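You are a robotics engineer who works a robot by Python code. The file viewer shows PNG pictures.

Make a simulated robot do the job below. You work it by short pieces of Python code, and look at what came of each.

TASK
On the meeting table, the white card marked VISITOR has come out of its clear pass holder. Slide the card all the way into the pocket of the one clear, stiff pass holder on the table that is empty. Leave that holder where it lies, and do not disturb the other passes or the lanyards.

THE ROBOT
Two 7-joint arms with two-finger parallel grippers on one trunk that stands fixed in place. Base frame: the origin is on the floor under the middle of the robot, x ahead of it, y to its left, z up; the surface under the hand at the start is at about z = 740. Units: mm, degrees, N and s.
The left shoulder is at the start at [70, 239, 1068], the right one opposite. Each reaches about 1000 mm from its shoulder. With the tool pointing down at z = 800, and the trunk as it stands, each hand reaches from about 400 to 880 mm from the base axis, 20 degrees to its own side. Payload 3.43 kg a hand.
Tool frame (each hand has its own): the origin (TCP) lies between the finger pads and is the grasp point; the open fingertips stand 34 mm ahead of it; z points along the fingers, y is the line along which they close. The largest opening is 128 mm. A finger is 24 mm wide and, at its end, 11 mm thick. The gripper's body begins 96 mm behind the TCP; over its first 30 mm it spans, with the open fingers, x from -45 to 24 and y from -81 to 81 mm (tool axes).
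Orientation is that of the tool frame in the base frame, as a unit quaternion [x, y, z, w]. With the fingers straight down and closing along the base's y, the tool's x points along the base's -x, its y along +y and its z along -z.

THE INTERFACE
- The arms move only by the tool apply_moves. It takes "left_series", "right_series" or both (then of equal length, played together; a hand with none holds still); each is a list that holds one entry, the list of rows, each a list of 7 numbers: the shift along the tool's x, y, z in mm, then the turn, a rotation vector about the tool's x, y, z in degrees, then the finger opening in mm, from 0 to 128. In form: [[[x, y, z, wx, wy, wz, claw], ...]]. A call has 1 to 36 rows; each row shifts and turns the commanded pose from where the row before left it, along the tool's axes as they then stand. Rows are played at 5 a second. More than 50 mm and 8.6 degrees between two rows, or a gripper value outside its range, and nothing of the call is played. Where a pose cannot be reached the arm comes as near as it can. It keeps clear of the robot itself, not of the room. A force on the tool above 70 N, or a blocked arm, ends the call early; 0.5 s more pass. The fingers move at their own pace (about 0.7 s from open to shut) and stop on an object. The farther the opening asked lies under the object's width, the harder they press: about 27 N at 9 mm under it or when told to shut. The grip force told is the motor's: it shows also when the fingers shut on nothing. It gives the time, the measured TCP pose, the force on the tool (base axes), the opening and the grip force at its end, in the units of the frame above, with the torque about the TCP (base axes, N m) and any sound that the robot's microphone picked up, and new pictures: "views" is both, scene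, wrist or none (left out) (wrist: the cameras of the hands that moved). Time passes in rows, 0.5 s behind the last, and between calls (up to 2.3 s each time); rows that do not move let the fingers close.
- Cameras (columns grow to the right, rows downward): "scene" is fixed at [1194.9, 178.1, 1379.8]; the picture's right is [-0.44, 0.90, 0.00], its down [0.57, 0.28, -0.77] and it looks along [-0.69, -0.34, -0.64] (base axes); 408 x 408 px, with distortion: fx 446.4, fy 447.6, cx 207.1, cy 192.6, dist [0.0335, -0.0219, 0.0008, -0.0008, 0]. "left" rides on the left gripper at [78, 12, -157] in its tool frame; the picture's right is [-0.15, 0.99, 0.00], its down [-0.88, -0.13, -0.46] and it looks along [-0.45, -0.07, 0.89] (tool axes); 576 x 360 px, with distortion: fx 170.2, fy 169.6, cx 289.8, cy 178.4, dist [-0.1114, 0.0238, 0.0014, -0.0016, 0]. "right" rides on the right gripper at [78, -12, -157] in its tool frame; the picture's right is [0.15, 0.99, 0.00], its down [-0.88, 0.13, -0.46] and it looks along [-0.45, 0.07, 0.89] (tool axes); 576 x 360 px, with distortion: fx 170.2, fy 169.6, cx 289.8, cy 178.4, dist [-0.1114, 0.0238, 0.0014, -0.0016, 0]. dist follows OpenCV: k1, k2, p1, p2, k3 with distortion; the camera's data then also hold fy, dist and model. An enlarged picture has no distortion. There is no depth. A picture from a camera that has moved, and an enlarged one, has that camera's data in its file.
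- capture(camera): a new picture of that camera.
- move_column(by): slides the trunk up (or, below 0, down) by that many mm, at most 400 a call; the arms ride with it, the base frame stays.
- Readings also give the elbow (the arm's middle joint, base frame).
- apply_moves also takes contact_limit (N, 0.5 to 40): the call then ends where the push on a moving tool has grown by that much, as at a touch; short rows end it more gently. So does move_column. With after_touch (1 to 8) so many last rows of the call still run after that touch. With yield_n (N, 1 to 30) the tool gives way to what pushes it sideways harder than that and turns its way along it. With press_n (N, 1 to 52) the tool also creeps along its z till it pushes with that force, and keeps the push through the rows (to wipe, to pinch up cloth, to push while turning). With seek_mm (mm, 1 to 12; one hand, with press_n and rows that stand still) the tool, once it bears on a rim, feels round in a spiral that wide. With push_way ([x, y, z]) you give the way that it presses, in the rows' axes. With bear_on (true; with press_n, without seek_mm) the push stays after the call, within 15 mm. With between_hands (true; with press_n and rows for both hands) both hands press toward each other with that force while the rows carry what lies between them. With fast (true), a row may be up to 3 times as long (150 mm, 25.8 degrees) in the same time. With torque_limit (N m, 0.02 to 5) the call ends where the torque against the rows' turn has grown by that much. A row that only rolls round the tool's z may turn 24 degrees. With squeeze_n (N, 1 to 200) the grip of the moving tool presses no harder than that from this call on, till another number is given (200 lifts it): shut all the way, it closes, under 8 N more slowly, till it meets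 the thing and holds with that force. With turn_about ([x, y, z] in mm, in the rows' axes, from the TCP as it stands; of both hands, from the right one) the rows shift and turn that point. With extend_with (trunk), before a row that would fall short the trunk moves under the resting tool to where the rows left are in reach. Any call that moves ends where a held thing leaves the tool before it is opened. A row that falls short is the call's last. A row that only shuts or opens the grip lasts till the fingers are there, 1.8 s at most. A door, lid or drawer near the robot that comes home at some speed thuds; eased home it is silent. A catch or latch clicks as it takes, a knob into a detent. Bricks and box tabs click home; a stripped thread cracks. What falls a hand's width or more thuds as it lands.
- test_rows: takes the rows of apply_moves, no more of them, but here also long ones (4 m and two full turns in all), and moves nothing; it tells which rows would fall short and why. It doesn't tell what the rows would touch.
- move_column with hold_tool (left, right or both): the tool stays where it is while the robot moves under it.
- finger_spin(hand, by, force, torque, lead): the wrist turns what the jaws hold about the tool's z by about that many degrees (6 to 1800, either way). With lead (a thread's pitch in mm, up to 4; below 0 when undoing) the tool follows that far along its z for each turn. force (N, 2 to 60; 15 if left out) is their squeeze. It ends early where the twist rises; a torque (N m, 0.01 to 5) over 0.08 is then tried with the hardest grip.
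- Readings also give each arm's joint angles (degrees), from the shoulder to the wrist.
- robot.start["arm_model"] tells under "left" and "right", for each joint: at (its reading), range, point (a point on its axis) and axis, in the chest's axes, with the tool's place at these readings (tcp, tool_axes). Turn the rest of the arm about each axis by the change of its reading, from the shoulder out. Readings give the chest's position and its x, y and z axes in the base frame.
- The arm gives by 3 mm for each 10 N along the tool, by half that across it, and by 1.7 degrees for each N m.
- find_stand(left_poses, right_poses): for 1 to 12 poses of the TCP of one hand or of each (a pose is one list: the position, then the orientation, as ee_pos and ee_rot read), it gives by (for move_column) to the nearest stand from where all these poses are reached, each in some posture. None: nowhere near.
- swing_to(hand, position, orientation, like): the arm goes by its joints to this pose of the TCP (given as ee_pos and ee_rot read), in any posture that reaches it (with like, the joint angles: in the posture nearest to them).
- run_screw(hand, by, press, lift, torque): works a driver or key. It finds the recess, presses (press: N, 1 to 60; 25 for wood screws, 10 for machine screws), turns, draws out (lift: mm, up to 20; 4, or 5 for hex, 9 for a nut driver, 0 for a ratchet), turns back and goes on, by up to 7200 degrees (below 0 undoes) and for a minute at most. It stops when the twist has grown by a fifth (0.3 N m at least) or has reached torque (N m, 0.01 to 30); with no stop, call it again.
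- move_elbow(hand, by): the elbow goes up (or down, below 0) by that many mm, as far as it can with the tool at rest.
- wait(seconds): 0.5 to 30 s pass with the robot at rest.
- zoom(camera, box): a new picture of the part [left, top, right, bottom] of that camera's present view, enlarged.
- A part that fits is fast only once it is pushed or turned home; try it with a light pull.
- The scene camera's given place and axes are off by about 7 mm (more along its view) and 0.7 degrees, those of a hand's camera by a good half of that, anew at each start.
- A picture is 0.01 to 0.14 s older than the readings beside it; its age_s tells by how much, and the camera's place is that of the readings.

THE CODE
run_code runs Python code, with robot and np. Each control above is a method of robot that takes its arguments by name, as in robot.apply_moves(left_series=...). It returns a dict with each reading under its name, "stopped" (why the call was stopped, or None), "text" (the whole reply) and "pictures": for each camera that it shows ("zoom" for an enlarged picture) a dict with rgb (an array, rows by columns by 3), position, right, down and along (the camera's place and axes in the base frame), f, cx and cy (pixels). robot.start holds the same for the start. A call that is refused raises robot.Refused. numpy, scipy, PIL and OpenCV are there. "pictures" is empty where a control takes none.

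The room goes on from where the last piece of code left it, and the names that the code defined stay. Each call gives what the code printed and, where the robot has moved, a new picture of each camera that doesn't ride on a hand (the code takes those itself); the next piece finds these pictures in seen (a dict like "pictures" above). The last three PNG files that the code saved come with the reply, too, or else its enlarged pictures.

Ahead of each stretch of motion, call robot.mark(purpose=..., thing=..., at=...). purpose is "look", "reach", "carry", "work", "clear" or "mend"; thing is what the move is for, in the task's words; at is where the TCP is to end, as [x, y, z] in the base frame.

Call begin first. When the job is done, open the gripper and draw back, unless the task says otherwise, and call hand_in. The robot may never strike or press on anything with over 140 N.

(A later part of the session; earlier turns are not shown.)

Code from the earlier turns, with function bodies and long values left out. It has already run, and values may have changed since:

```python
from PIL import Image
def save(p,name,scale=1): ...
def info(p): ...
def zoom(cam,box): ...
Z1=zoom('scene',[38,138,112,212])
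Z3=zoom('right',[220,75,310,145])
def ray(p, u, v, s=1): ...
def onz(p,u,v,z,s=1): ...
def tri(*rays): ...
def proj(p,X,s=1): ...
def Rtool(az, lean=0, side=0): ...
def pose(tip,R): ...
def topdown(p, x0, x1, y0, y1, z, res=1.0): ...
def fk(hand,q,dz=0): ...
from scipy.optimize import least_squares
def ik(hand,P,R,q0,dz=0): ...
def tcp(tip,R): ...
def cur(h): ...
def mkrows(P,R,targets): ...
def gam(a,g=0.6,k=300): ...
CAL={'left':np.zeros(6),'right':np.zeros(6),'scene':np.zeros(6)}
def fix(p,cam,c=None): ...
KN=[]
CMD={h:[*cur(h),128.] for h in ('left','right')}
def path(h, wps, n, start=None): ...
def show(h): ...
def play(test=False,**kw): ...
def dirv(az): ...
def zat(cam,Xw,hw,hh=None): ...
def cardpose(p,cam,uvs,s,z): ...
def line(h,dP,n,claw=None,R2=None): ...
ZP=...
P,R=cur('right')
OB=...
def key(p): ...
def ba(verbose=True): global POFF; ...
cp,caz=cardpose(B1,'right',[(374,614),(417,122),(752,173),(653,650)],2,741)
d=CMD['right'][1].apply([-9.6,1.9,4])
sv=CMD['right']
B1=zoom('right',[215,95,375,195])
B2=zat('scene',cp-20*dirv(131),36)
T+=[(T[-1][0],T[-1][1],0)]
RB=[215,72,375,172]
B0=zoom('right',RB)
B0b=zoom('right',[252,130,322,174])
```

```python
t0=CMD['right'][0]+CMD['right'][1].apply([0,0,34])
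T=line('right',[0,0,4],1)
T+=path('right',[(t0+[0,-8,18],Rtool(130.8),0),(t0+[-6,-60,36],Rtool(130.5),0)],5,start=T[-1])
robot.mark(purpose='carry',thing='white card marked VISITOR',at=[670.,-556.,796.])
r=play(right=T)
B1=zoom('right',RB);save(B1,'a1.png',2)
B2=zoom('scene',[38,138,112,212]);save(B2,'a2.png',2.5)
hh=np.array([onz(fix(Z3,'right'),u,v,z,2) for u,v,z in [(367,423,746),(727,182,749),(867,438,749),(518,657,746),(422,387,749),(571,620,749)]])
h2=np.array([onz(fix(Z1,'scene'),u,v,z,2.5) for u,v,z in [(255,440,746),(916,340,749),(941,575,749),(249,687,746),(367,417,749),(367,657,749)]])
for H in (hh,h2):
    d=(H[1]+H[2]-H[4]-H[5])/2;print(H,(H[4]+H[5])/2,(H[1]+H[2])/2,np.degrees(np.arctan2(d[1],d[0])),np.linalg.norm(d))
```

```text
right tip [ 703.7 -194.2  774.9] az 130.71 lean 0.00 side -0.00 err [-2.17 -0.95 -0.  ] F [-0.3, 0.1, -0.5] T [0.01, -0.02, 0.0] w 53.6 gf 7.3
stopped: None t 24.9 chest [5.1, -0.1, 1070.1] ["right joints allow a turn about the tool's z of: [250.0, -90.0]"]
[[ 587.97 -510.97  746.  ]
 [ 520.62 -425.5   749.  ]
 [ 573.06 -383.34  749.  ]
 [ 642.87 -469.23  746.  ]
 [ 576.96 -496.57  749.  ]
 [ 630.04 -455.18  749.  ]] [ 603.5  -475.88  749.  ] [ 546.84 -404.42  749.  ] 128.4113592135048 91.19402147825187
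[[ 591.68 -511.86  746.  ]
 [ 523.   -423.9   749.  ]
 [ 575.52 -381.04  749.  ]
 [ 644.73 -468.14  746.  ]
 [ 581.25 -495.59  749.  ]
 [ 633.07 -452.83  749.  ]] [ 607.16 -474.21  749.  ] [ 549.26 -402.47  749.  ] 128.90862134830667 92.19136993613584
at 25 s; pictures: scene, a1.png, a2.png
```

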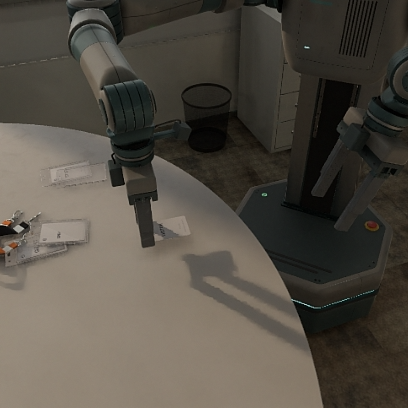

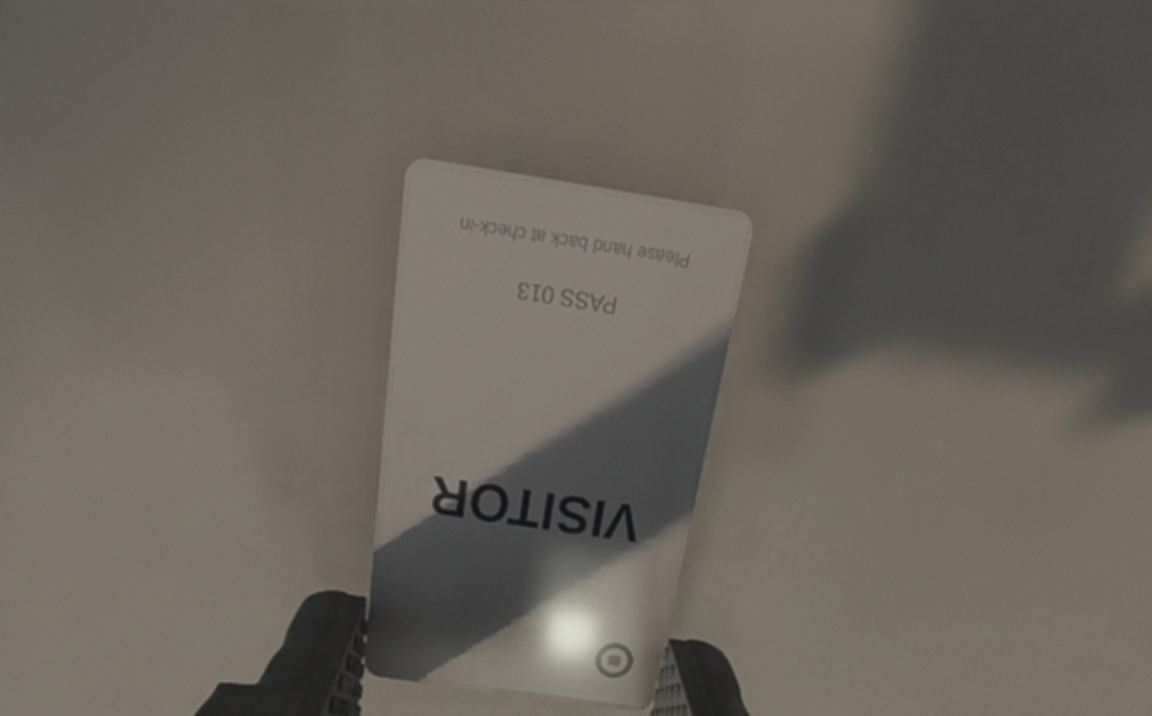

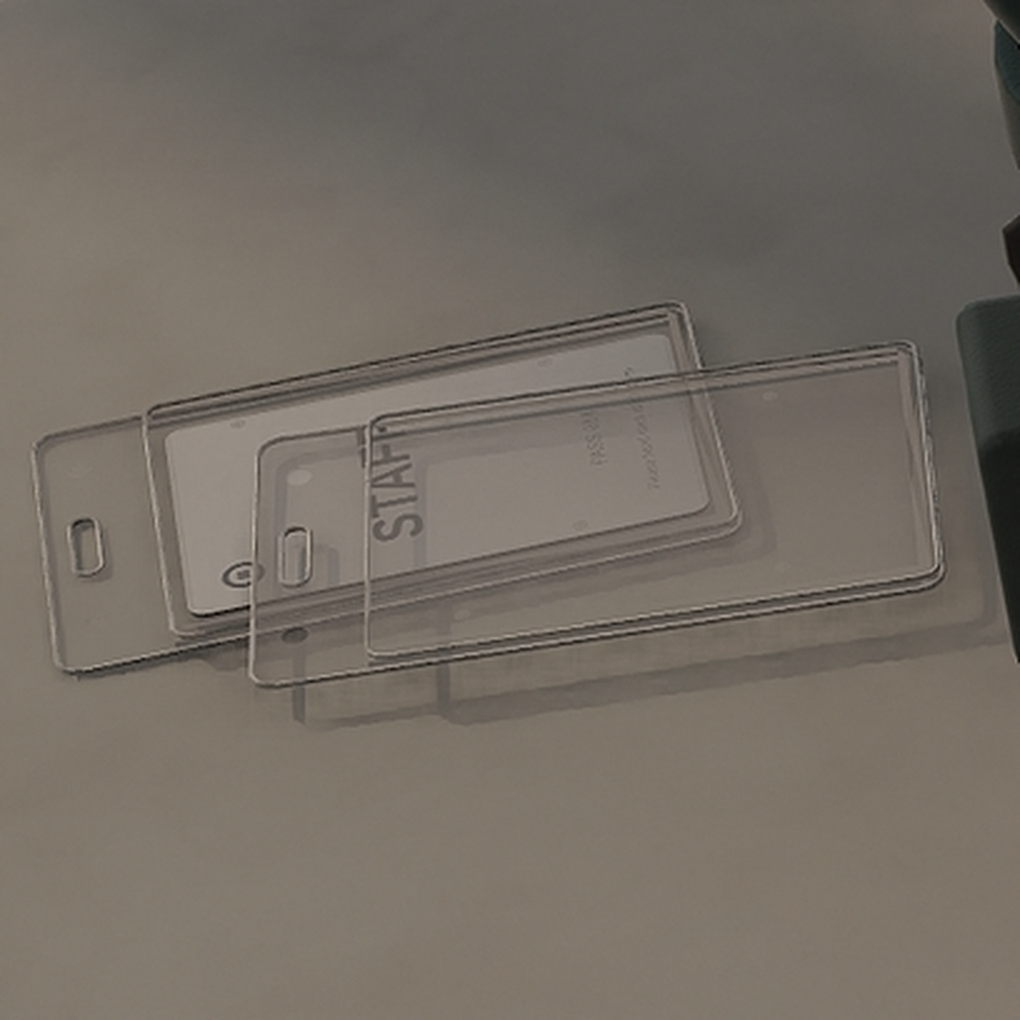

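```python
M=np.array([605,-475.2,0]);E=np.array([548,-403.5,0]);HAZ=128.6;u=dirv(HAZ);ez=np.array([0,0,1.])
gR=M-106*u+760*ez
gL=E+12*u+775*ez
TR=path('right',[([670,-380,782],Rtool(129.5,-0.5),0),([668,-510,776],Rtool(HAZ,-1.5),0),(gR,Rtool(HAZ,-2),0)],16)
TL=path('left',[([520,-120,835],Rtool(129.5,-32),84),([520,-330,808],Rtool(HAZ,-41),84),(gL,Rtool(HAZ,-43),84)],22)
TR+=[TR[-1]]*(len(TL)-len(TR))
play(test=True,left=TL,right=TR)
print(np.array([np.r_[a[0],b[0]] for a,b in zip(TL,TR)]))
```

```text
every row is in reach {'left_series': (np.float64(31.3), np.float64(1.6)), 'right_series': (np.float64(30.4), np.float64(0.3))}
[[ 549.65  109.02  862.47  702.73 -203.76  809.8 ]
 [ 545.75   95.47  863.1   698.29 -219.09  810.99]
 [ 540.99   78.62  863.73  692.91 -238.59  812.28]
 [ 535.58   58.82  864.29  687.06 -261.59  813.51]
 [ 529.8    36.44  864.7   681.27 -287.42  814.56]
 [ 523.99   11.84  864.92  676.11 -315.41  815.34]
 [ 518.53  -14.63  864.92  672.17 -344.87  815.82]
 [ 513.86  -42.6   864.73  669.97 -375.12  816.  ]
 [ 510.42  -71.7   864.38  669.08 -405.55  815.75]
 [ 508.64 -101.58  863.91  668.37 -435.6   814.87]
 [ 508.21 -132.19  862.93  667.86 -464.2   813.44]
 [ 507.83 -163.36  860.58  667.55 -490.36  811.62]
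 [ 507.47 -194.32  857.01  667.46 -513.25  809.5 ]
 [ 507.12 -224.36  852.5   668.31 -532.27  804.32]
 [ 506.79 -252.82  847.33  669.5  -547.04  798.31]
 [ 506.48 -279.11  841.79  670.39 -557.11  793.98]
 [ 506.2  -302.79  836.16  670.39 -557.11  793.98]
 [ 506.9  -323.57  830.14  670.39 -557.11  793.98]
 [ 511.46 -341.32  821.77  670.39 -557.11  793.98]
 [ 517.28 -356.01  812.99  670.39 -557.11  793.98]
 [ 522.42 -367.62  805.41  670.39 -557.11  793.98]
 [ 526.05 -376.    799.87  670.39 -557.11  793.98]]
at 25 s; pictures: scene
```

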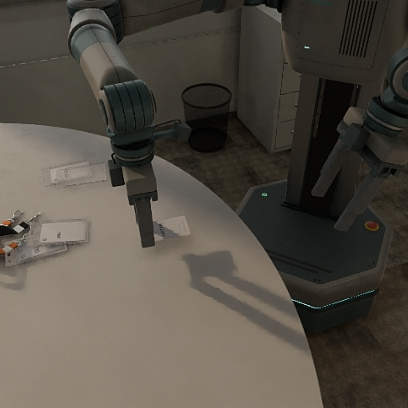

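```python
robot.mark(purpose='carry',thing='white card marked VISITOR',at=[float(v) for v in TR[-1][0]])
r=play(left=TL,right=TR)
print(r['left_joint angles'],r['right_joint angles'])
def sv2(p,name,s=2,lo=None,hi=None):
    a=p['rgb'].astype(float);l,h=np.percentile(a,[1,99.7]);l=l if lo is None else lo;h=h if hi is None else hi
    a=np.clip((a-l)/(h-l)*255,0,255).astype(np.uint8);im=Image.fromarray(a);im=im.resize((int(im.width*s),int(im.height*s)),Image.LANCZOS);im.save(name);return np.array(im)
C1=zat('right',M+30*u+747*ez,110);sv2(C1,'a1.png')
C2=zat('left',M+50*u+747*ez,64);sv2(C2,'a2.png')
C3=zoom('scene',[28,134,118,224]);sv2(C3,'a3.png',2.5)
```

```text
left tip [ 540.02 -393.55  775.68] az 128.50 lean -43.10 side -0.26 err [-0.65  0.5   0.63] F [-0.1, 0.2, -0.3] T [0.0, 0.03, 0.02] w 82.4 gf 0.0
right tip [ 668.35 -556.89  760.42] az 128.56 lean -2.00 side 0.18 err [-2.69  1.21  0.42] F [1.8, -0.2, 0.9] T [0.02, -0.02, -0.01] w 53.6 gf 7.8
stopped: None t 30.7 chest [4.5, -4.1, 1071.1] ["left joints allow a turn about the tool's z of: [260.0, -80.0]", "right joints allow a turn about the tool's z of: [290.0, -50.0]"]
[75.4, -16.1, -90.7, 86.1, 40.2, -66.2, 57.5] [87.8, 58.0, -92.2, 70.4, -91.8, 84.9, -115.9]
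Traceback (most recent call last):
  File "code23", line 8, in <module>
    C1=zat('right',M+30*u+747*ez,110);sv2(C1,'a1.png')
  File "code9", line 38, in zat
    return zoom(cam,[c[0]-hw,c[1]-hh,c[0]+hw,c[1]+hh])
  File "code2", line 3, in zoom
    return robot.zoom(camera=cam,box=[float(b) for b in box])['pictures']['zoom']
           ~~~~~~~~~~^^^^^^^^^^^^^^^^^^^^^^^^^^^^^^^^^^^^^^^^
Refused: -30.775281065568663 is not a number from 0 to 360
at 31 s; pictures: scene
```

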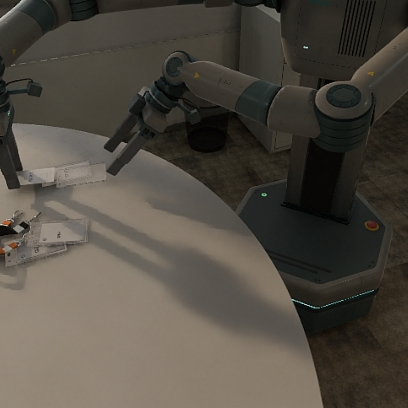

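```python
C1=zoom('right',[200,0,392,120]);sv2(C1,'a1.png')
C2=zat('left',M+50*u+747*ez,64);sv2(C2,'a2.png')
C3=zoom('scene',[28,134,118,224]);sv2(C3,'a3.png',2.5)
```

```text
at 31 s; pictures: a1.png, a2.png, a3.png
```

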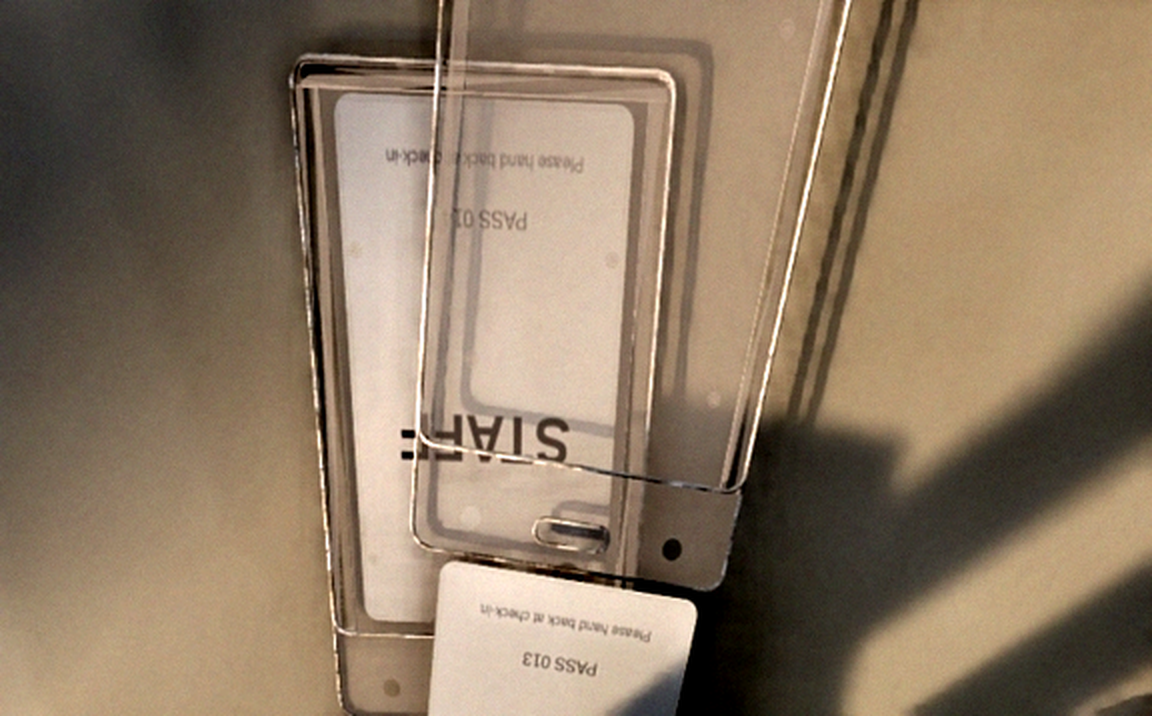

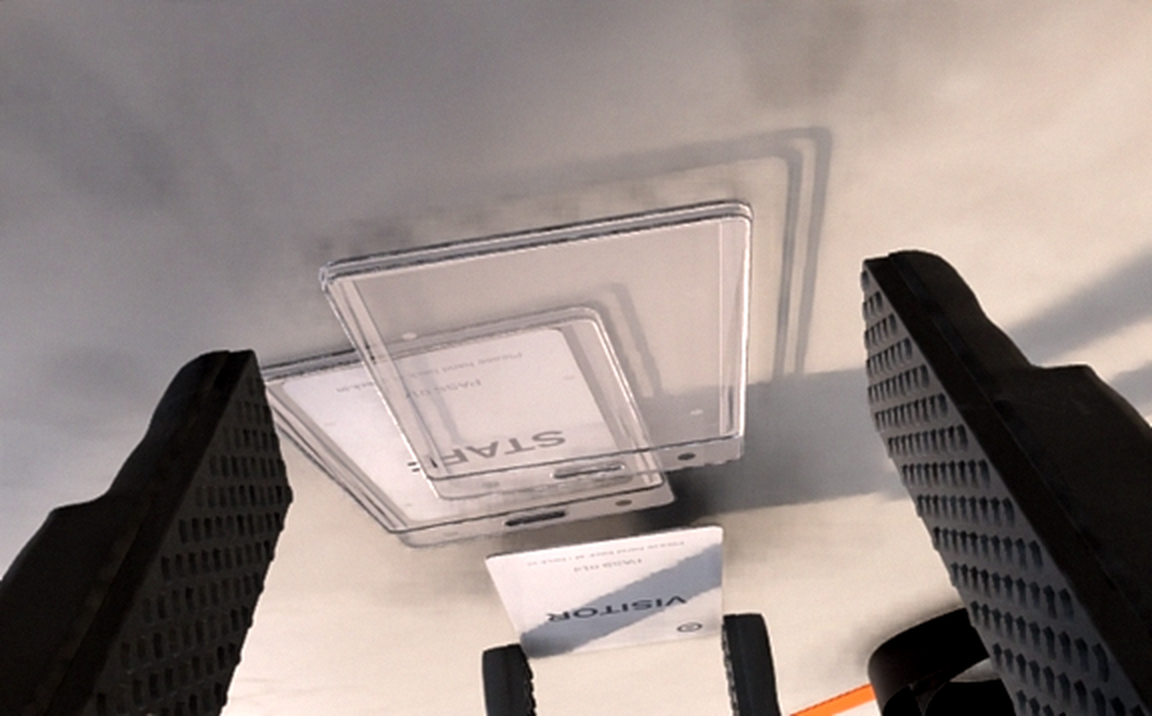

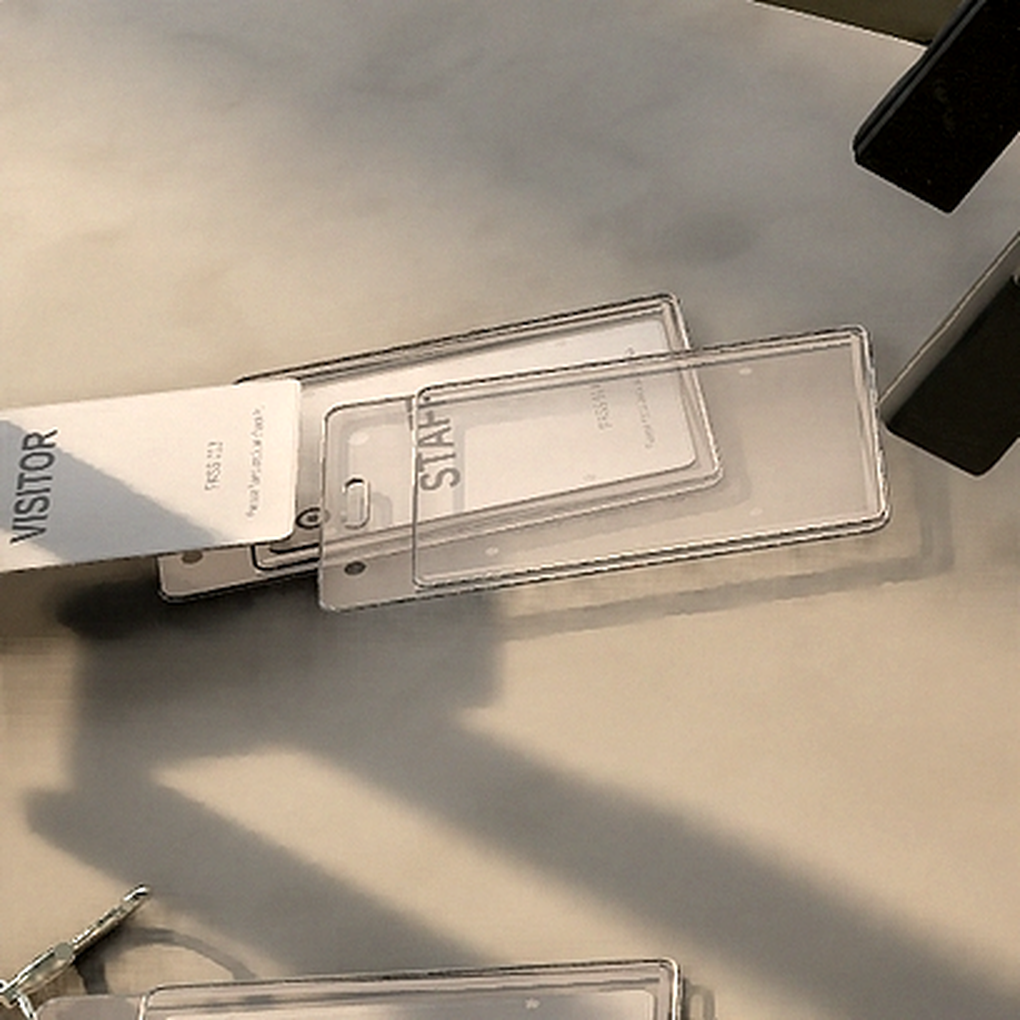

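```python
D1=zoom('right',[256,62,336,112]);sv2(D1,'a1.png')
D2=zat('left',M-8*u+749*ez,27);sv2(D2,'a2.png')
D3=zoom('scene',[40,160,80,200]);sv2(D3,'a3.png',2.5)
D4=zat('left',E+747*ez-10*u,33);sv2(D4,'/workdir/runs/start0/b4.jpg')
```

```text
at 31 s; pictures: a1.png, a2.png, a3.png
```

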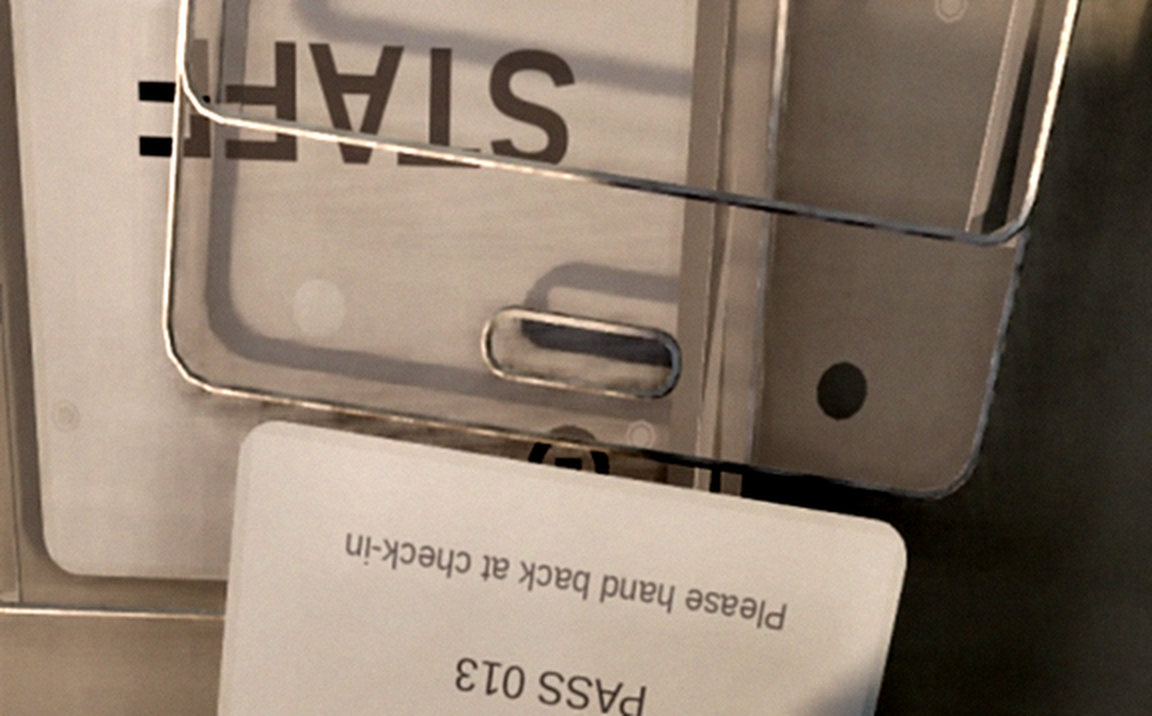

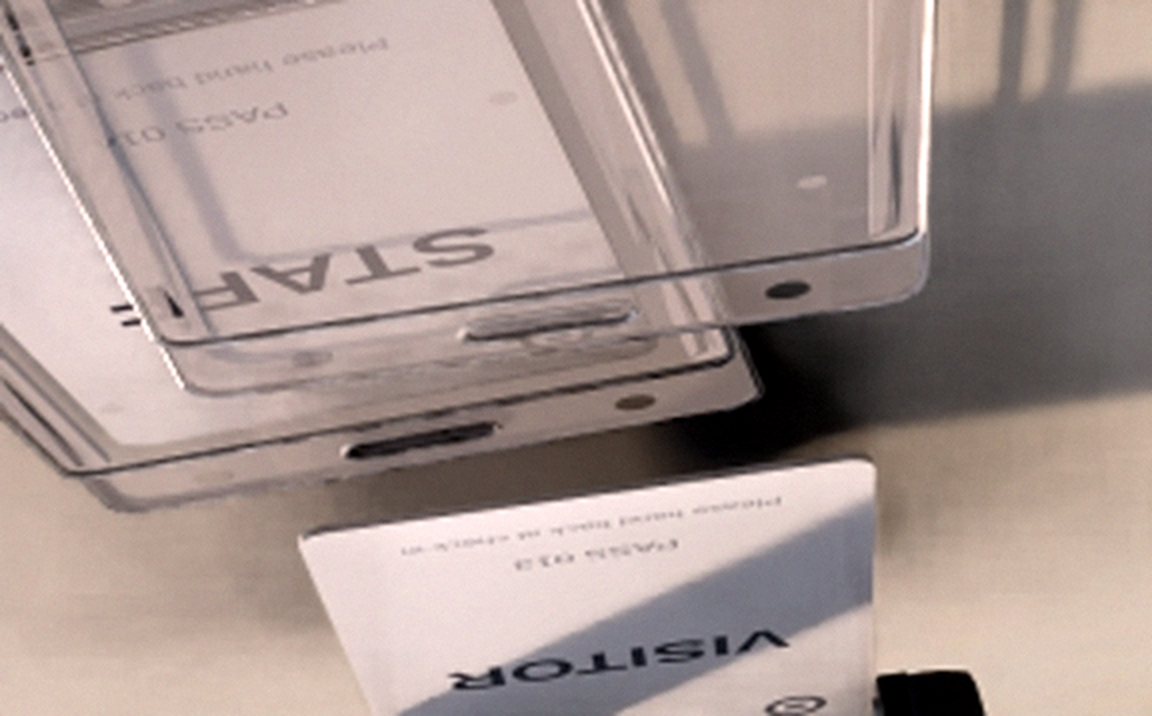

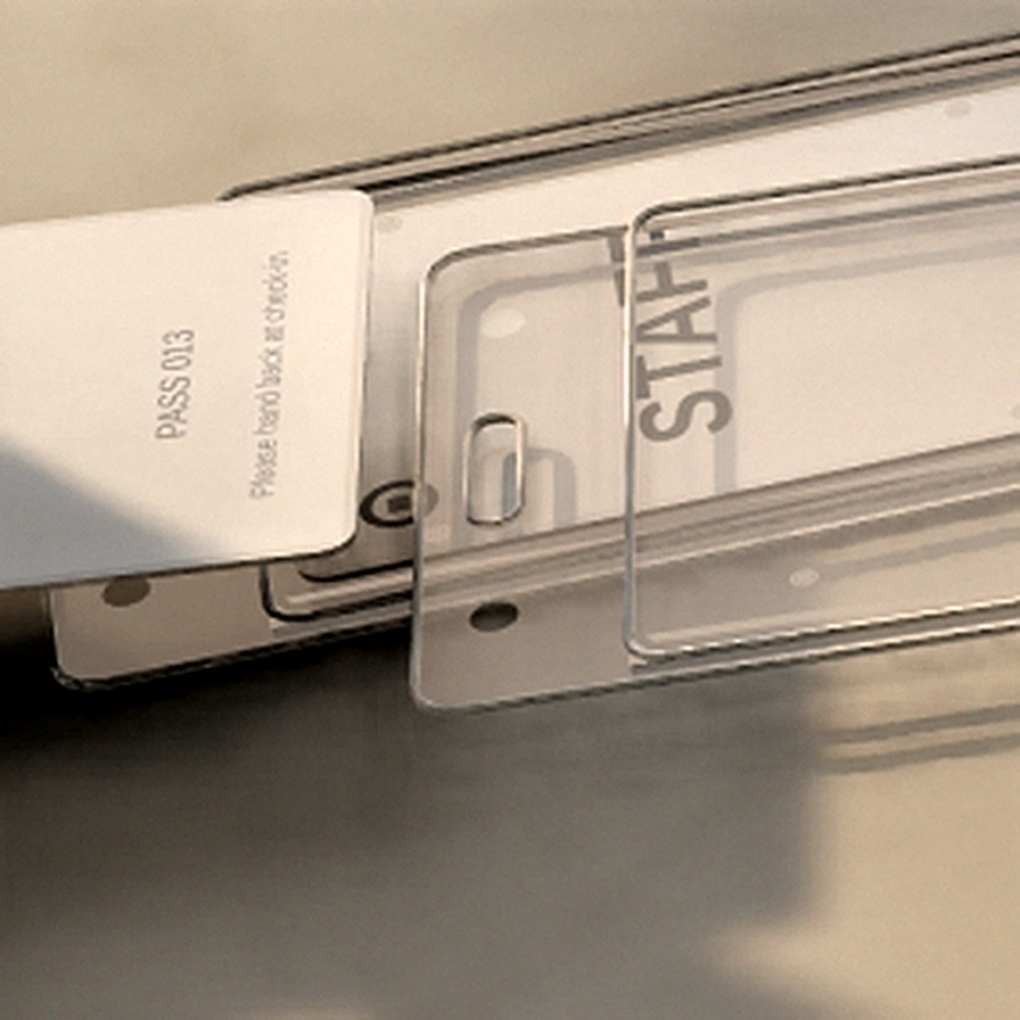

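View /workdir/runs/start0/b4.jpg

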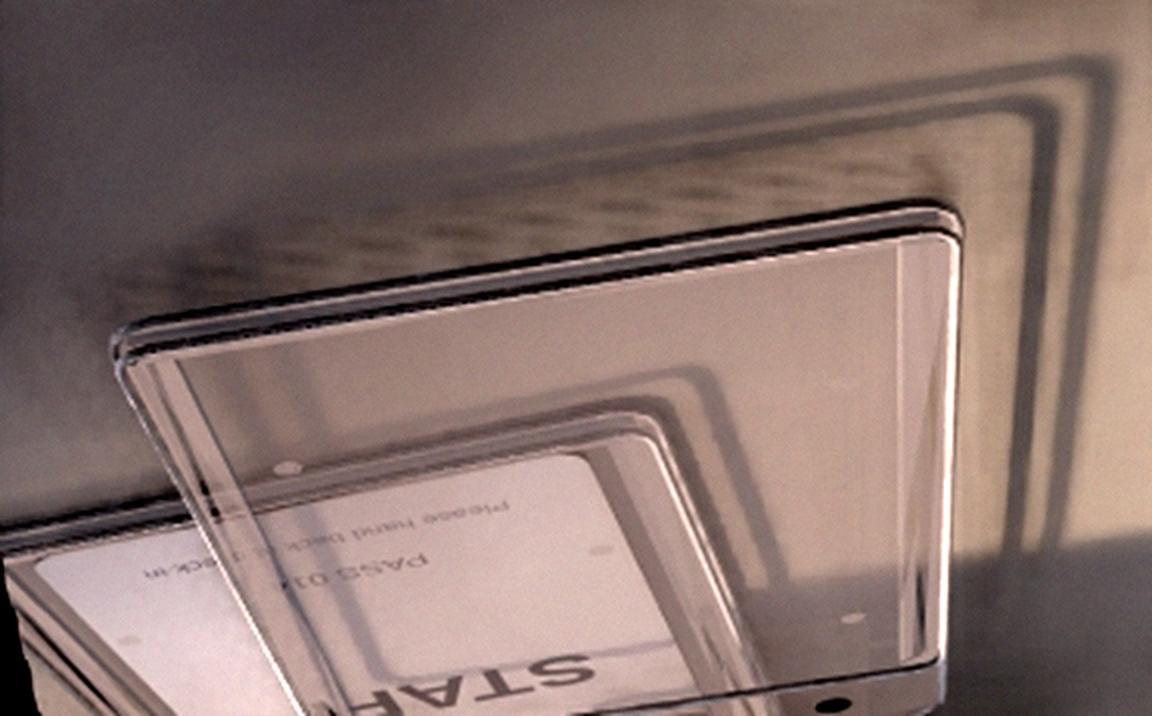

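```python
PIC={'D1':('right',D1,2),'D2':('left',D2,2),'D3':('scene',D3,2.5),'D4':('left',D4,2),'C1':('right',C1,2),'C3':('scene',C3,2.5),'Z1':('scene',Z1,2.5)}
def add(n,sg=.2,**kw):
    for k,uv in kw.items(): c,p,s=PIC[k];OB.append((c,p,n,uv,s,sg))
add('ht1',.1,D1=(842,390),D2=(787,290),D3=(494,616),D4=(833,706))
add('ht2',.12,D1=(319,306),D2=(311,358),D3=(503,324))
add('hslot',.25,D1=(581,353),D2=(549,324),D3=(496,468))
add('hn1',.12,D1=(951,5),C1=(713,400),D2=(812,182),D3=(804,578),D4=(852,618))
add('hn2',.15,D4=(288,467),C3=(745,371),Z1=(770,396))
add('hn3',.3,C1=(786,29),D4=(846,383),C3=(757,512))
add('s1',.15,D1=(65,414),D2=(111,408),D3=(388,223))
add('s2',.15,C1=(612,260),D2=(503,97),D4=(600,550),Z1=(580,525))
add('s3',.15,C1=(355,249),D4=(129,640),D3=(957,109))
add('st1',.15,D2=(635,402),D3=(127,591))
add('hvB',.2,D1=(241,417),D2=(296,535),D3=(375,187))
add('hvC',.2,D1=(911,523),D2=(876,459),D3=(358,544))
add('he1',.5,D4=(112,368),Z1=(916,340));add('he2',.5,D4=(962,228),Z1=(941,575))
add('hm1',.3,D1=(181,113),D2=(160,349),D3=(630,207));add('hm2',.3,D1=(1027,245),D2=(922,238),D3=(628,657))
P,R=cur('left')
for (sy,sx),uv in {(-1,1):(253,349),(1,1):(863,259)}.items(): KN.append(('left',C2,P+R.apply([sx*11.6,sy*41.6,34]),uv,2,0.3))
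X=ba()
m=(X['hm1']+X['hm2'])/2;e=(X['he1']+X['he2'])/2;d=e-m;print(m,e,np.degrees(np.arctan2(d[1],d[0])),np.linalg.norm(d))
w=X['ht1']-X['ht2'];print(np.degrees(np.arctan2(w[1],w[0]))+90);w=X['hvC']-X['hvB'];print('card',np.degrees(np.arctan2(w[1],w[0]))+90,np.linalg.norm(w))
HAZ=np.degrees(np.arctan2(d[1],d[0]));u=dirv(HAZ);vv=dirv(HAZ-90);M=m*[1,1,0]
def H(Y): return np.array([(Y-M)@u,(Y-M)@vv,Y[2]])
for n in sorted(X):
    if n[0] in 'hs': print(n,H(X[n]))
for h in ('left','right'):
    P,R=cur(h);print(h,H(P+R.apply([0,0,34])),H(CMD[h][0]+CMD[h][1].apply([0,0,34])))
```

```text
{'left': array([-4.31, -0.08,  0.6 , -0.05, -0.37,  0.2 ]), 'right': array([ 5.3 , -0.87, -0.08, -0.02, -0.02,  0.12]), 'scene': array([-0.67, -1.79,  0.79, -0.52, -0.03,  0.56])} rms 0.6925875120120704 3.304989541688215
[[ 432.8  -239.2   862.      0.2     0.2    -0.06    0.02    0.11   -0.08]
 [ 527.2  -407.8  1181.2    -0.14    0.05   -0.01   -0.01   -0.03   -0.02]
 [ 569.2   151.9  1196.5    -0.27    0.35   -0.16   -0.1    -0.15   -0.04]
 [ 608.1  -497.6   948.9    -0.02   -0.55   -0.31    0.07    0.07   -0.12]
 [ 642.4   -76.6   937.5     0.48   -0.41   -0.43    0.05    0.04    0.02]
 [ 656.5   -53.2   935.1     0.7     0.02   -0.11   -0.      0.08   -0.01]
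 [ 731.    120.4   936.5     0.95    0.63   -0.03   -0.07    0.1     0.01]
 [ 732.6   120.7   932.9    -0.18   -0.28    0.      0.03   -0.02   -0.  ]
 [ 761.3   147.1   954.8    -0.57    0.77    0.01   -0.09   -0.07   -0.01]]
{'he1': array([ 520.89, -426.49,  746.05]), 'he2': array([ 573.29, -383.75,  745.66]), 'hm1': array([ 578.81, -498.6 ,  745.23]), 'hm2': array([ 631.3 , -455.52,  745.29]), 'hn1': array([ 614.66, -450.05,  744.35]), 'hn2': array([ 543.91, -440.54,  744.51]), 'hn3': array([ 581.89, -409.64,  744.42]), 'hslot': array([ 612.8 , -486.46,  743.21]), 'ht1': array([ 629.67, -472.43,  743.3 ]), 'ht2': array([ 595.52, -500.03,  743.27]), 'hvB': array([ 597.63, -509.21,  757.29]), 'hvC': array([ 639.5 , -475.45,  757.56]), 'plogo': array([ 782.54, -379.33,  748.88]), 's1': array([ 586.22, -521.59,  741.41]), 's2': array([ 584.  , -450.38,  741.43]), 's3': array([ 549.37, -484.93,  741.43]), 'slogo': array([ 618.85, -493.19,  741.21]), 'sslot': array([ 622.95, -523.04,  740.71]), 'st1': array([ 638.18, -507.78,  740.19])}
[ 605.06 -477.06  745.26] [ 547.09 -405.12  745.86] 128.86277483451696 92.39595495465615
128.94631300683352
card 128.88671154877213 53.78187440389768
he1 [ 92.19 -33.81 746.05]
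he2 [ 92.6   33.81 745.66]
hm1 [ -0.31 -33.95 745.23]
hm2 [  0.31  33.95 745.29]
hn1 [ 15.01  24.42 744.35]
hn2 [ 66.8  -24.7  744.51]
hn3 [ 67.03  24.26 744.42]
hslot [-12.18   0.13 743.21]
ht1 [-11.83  22.07 743.3 ]
ht2 [-11.9  -21.84 743.27]
hvB [-20.38 -25.96 757.29]
hvC [-20.36  27.82 757.56]
s1 [-22.85 -42.61 741.41]
s2 [ 33.99   0.34 741.43]
s3 [ 28.82 -48.3  741.43]
slogo [-21.21   0.62 741.21]
sslot [-47.03 -14.92 740.71]
st1 [-44.7    6.51 740.19]
left [105.83   1.76 775.68] [105.08   1.78 775.  ]
right [-101.88   -0.81  760.42] [-104.51    0.63  760.  ]
at 31 s; pictures: none, as the robot has not moved
```

```python
def AX(q): return np.c_[q['right'],q['down'],q['along']]
def truepose(h,p):
    a=fix(p,h);b=fix(p,h,CAL[h]+POFF[key(p)]);dR=AX(b)@AX(a).T;P,R=cur(h)
    return dR@(P+R.apply([0,0,34])-a['position'])+b['position'],dR@R.as_matrix()
for h,p in (('left',D2),('right',D1)):
    t,Mx=truepose(h,p);print(h,H(t),np.degrees(np.arctan2(Mx[1,1],Mx[0,1]))+90,np.degrees(np.arcsin(Mx[2,:2])))
tl=H(truepose('left',D2)[0])
def ctip(h): return CMD[h][0]+CMD[h][1].apply([0,0,34])
def D(du,dv,dz): return du*u+dv*vv+dz*ez
gL=ctip('left')+D(73.5-tl[0],-tl[1],752-tl[2])
gR=ctip('right')+D(12.5,-0.9,-10)
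TL=path('left',[(gL+D(8,0,9),Rtool(128.9,-43),82),(gL,Rtool(128.9,-43),79)],7)
TR=path('right',[(gR,Rtool(128.6,-2),0)],7)
robot.mark(purpose='reach',thing='empty clear pass holder',at=[float(v) for v in TL[-1][0]-4*ez])
r=play(left=TL,right=TR)
E1=zoom('right',[256,62,336,112]);sv2(E1,'a1.png')
E2=zat('left',M+60*u+745*ez,56);sv2(E2,'a2.png')
E3=zoom('scene',[38,138,112,212]);sv2(E3,'a3.png',2.5)
```

```text
left [105.8    2.29 775.87] 128.8638476862431 [-43.09   0.22]
right [-101.02   -0.75  760.33] 128.6910206011594 [-1.93 -0.19]
left tip [ 559.47 -419.42  750.71] az 128.99 lean -42.94 side -0.16 err [ 0.37  1.16 -0.4 ] F [-0.1, -0.1, 0.2] T [-0.02, -0.01, 0.03] w 79.4 gf 0.1
right tip [ 660.85 -548.49  750.82] az 128.56 lean -2.00 side 0.18 err [-1.65  0.45  0.82] F [-0.2, 0.8, 0.2] T [0.0, -0.04, 0.03] w 53.6 gf 7.0
stopped: None t 32.4 chest [4.4, -4.3, 1071.1] ["left joints allow a turn about the tool's z of: [240.0, -60.0]", "right joints allow a turn about the tool's z of: [280.0, -50.0]"]
at 32 s; pictures: scene, a1.png, a2.png, a3.png
```

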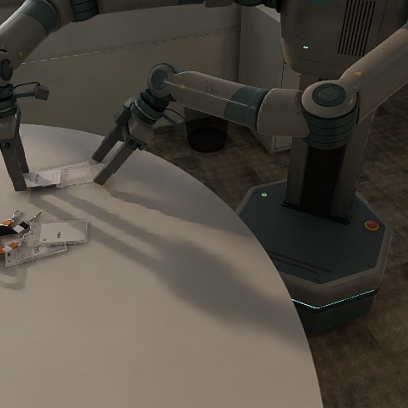

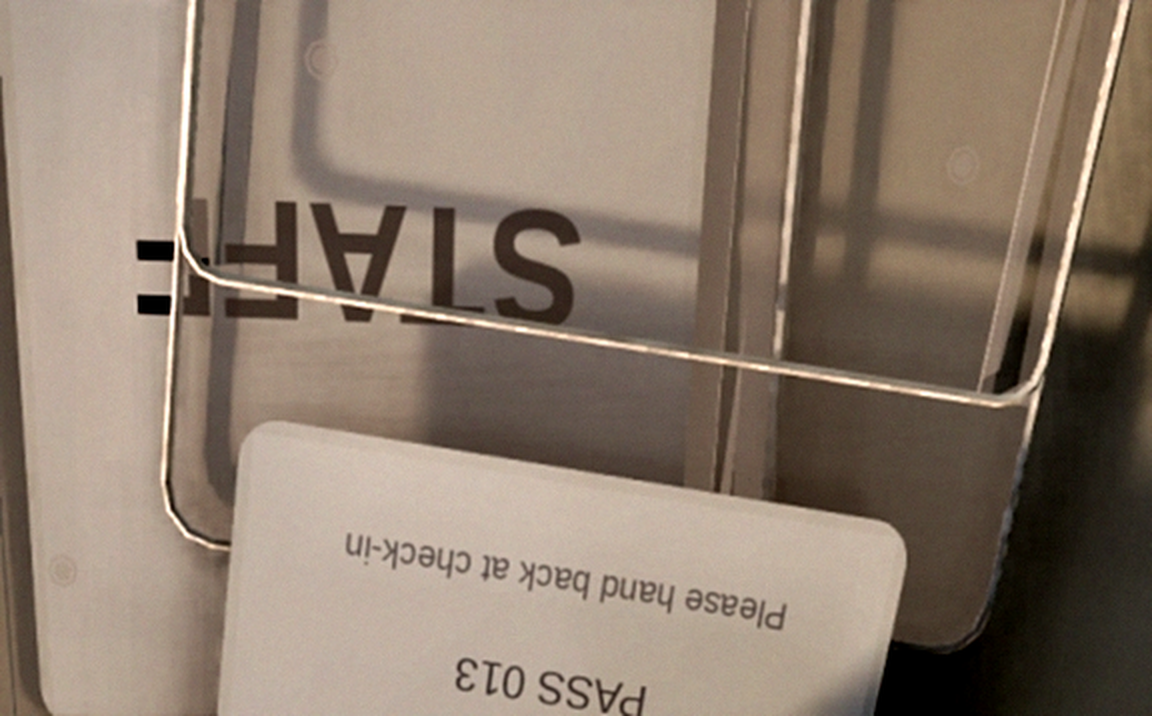

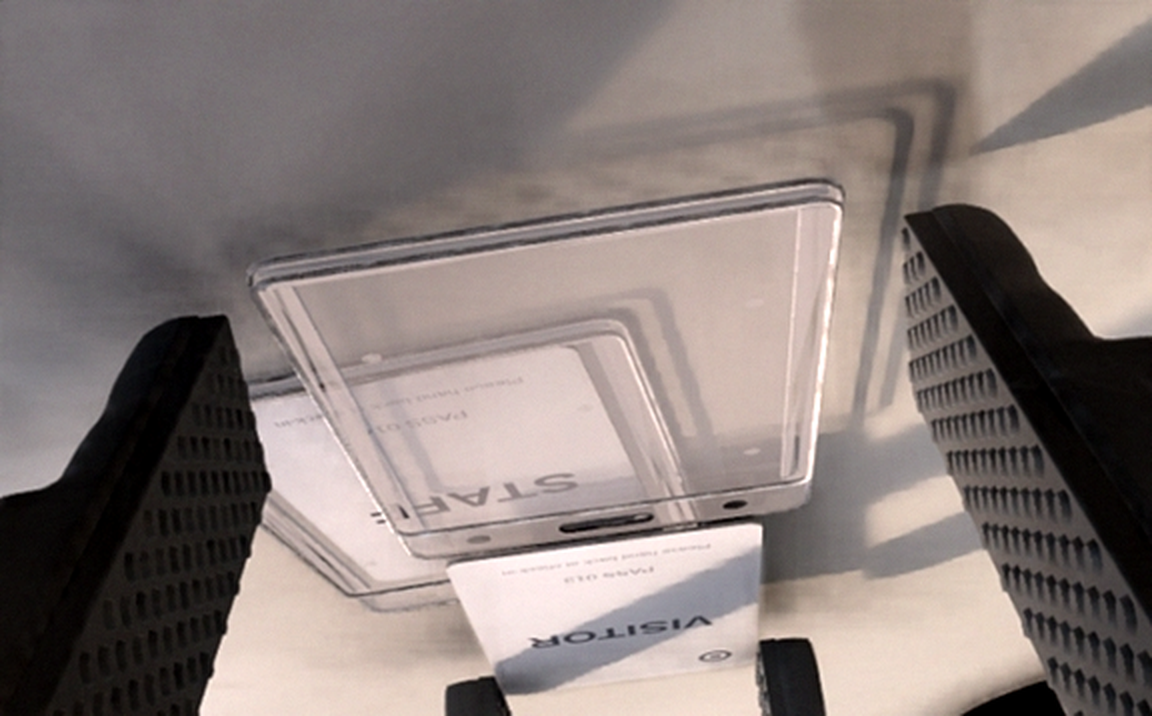

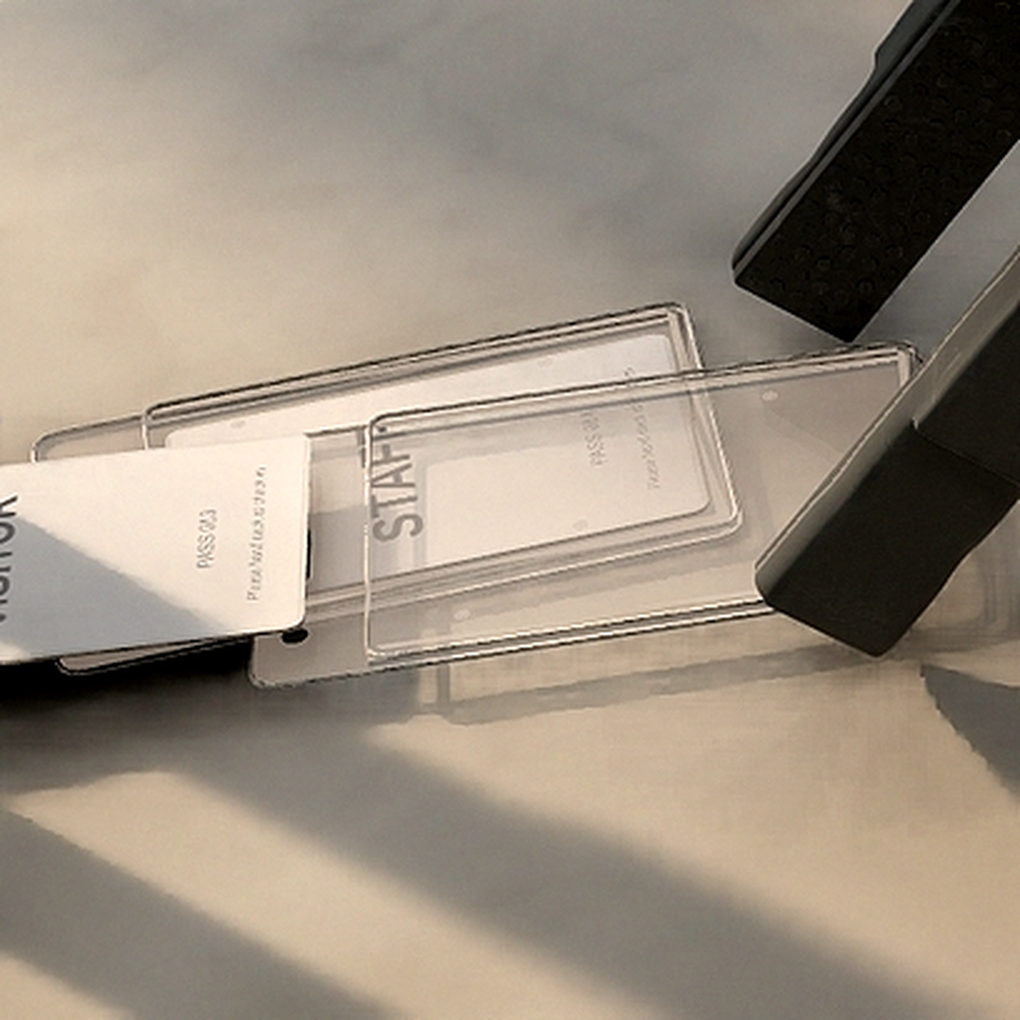

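```python
def locate(h,obs):
    def f(o):
        r=list(o/np.array([1,1,.7,.12,.12,.12]))
        for p,n,uv,s in obs:
            q=fix(p,h,CAL[h]+o);Y=X[n];r+=list((proj(q,Y,s)-uv)/s/p['f']*((Y-q['position'])@q['along'])/.15)
        return np.array(r)
    s=least_squares(f,np.zeros(6));POFF[key(obs[0][0])]=s.x
    t,Mx=truepose(h,obs[0][0]);print(h,s.x,'res',np.abs(s.fun[6:]).max()*.15,'tip',H(t),'cmd',H(ctip(h)),'az',np.degrees(np.arctan2(Mx[1,1],Mx[0,1]))+90,np.degrees(np.arcsin(Mx[2,:2])));return H(t)
def fx(p,h): return fix(p,h,CAL[h]+POFF[key(p)]) if h!='scene' else fix(p,h)
tl=locate('left',[(E2,'ht1',(735,504),2),(E2,'ht2',(479,539),2),(E2,'hn1',(752,452),2),(E2,'hn2',(372,357),2),(E2,'hn3',(756,302),2),(E2,'s2',(585,408),2)])
print(H(onz(fx(E2,'left'),244,284,745.5,2)),H(onz(fx(E2,'left'),845,199,745.5,2)))
P,R=cur('left')
for sy,uv in ((-1,(227,314)),(1,(904,215))):
    o,d=ray(fix(E2,'left'),*uv,2);o=R.inv().apply(o-P);d=R.inv().apply(d);print(o+d*(34-o[2])/d[2])
tr=locate('right',[(E1,'hn1',(961,164),2),(E1,'s1',(63,570),2),(E1,'hm1',(179,271),2),(E1,'hm2',(1038,406),2)])
for a,b,c in (((241,417),(445,566),(310,432)),((911,523),(762,523),(305,626))):
    Y,e=tri(ray(fx(E1,'right'),*a,2),ray(fx(E2,'left'),*b,2),ray(fx(E3,'scene'),*c,2.5));print(H(Y),e)
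X['hn4']=onz(fx(E1,'right'),320,59,744.4,2);print(H(X['hn4']))
```

```text
left [ 0.29  0.92  0.96  0.04  0.04 -0.07] res 0.15160270072078905 tip [ 72.3    0.93 751.14] cmd [ 72.78  -0.51 751.13] az 129.2022037774122 [-42.9    0.11]
[ 92.72 -34.42 745.5 ] [ 92.14  33.75 745.5 ]
[ 12.19 -40.52  34.  ]
[12.24 40.87 34.  ]
right [ 0.13  0.16 -1.71  0.08  0.06 -0.1 ] res 0.20641296797068262 tip [-89.66  -1.17 752.27] cmd [-92.01  -0.27 750.  ] az 128.67452039089846 [-1.92 -0.19]
[ -9.34 -27.89 748.15] [0.09, 0.07, 0.06]
[ -9.32  25.76 747.94] [0.21, 0.19, 0.12]
[ 14.78 -24.53 744.4 ]
at 32 s; pictures: none, as the robot has not moved
```

```python
T=line('left',D(0,-1.3,-2.5),3,claw=74,R2=Rtool(128.7,-43))
T+=[(T[-1][0],T[-1][1],74)]
robot.mark(purpose='reach',thing='empty clear pass holder',at=[float(v) for v in T[-1][0]])
T+=[(T[-1][0],T[-1][1],0)]
r=play(left=T,squeeze_n=7)
E1=zoom('right',[256,62,336,112]);sv2(E1,'a1.png')
E2=zat('left',M+60*u+745*ez,56);sv2(E2,'a2.png')
E3=zoom('scene',[38,138,112,212]);sv2(E3,'a3.png',2.5)
```

```text
left tip [ 559.31 -419.48  748.09] az 128.74 lean -43.13 side -0.10 err [ 1.21  2.03 -0.6 ] F [-0.3, 0.6, -0.1] T [-0.06, 0.0, 0.0] w 68.7 gf 8.5
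stopped: None t 34.2 chest [4.4, -4.2, 1071.1] ["left joints allow a turn about the tool's z of: [240.0, -60.0]"]
at 34 s; pictures: scene, a1.png, a2.png, a3.png
```

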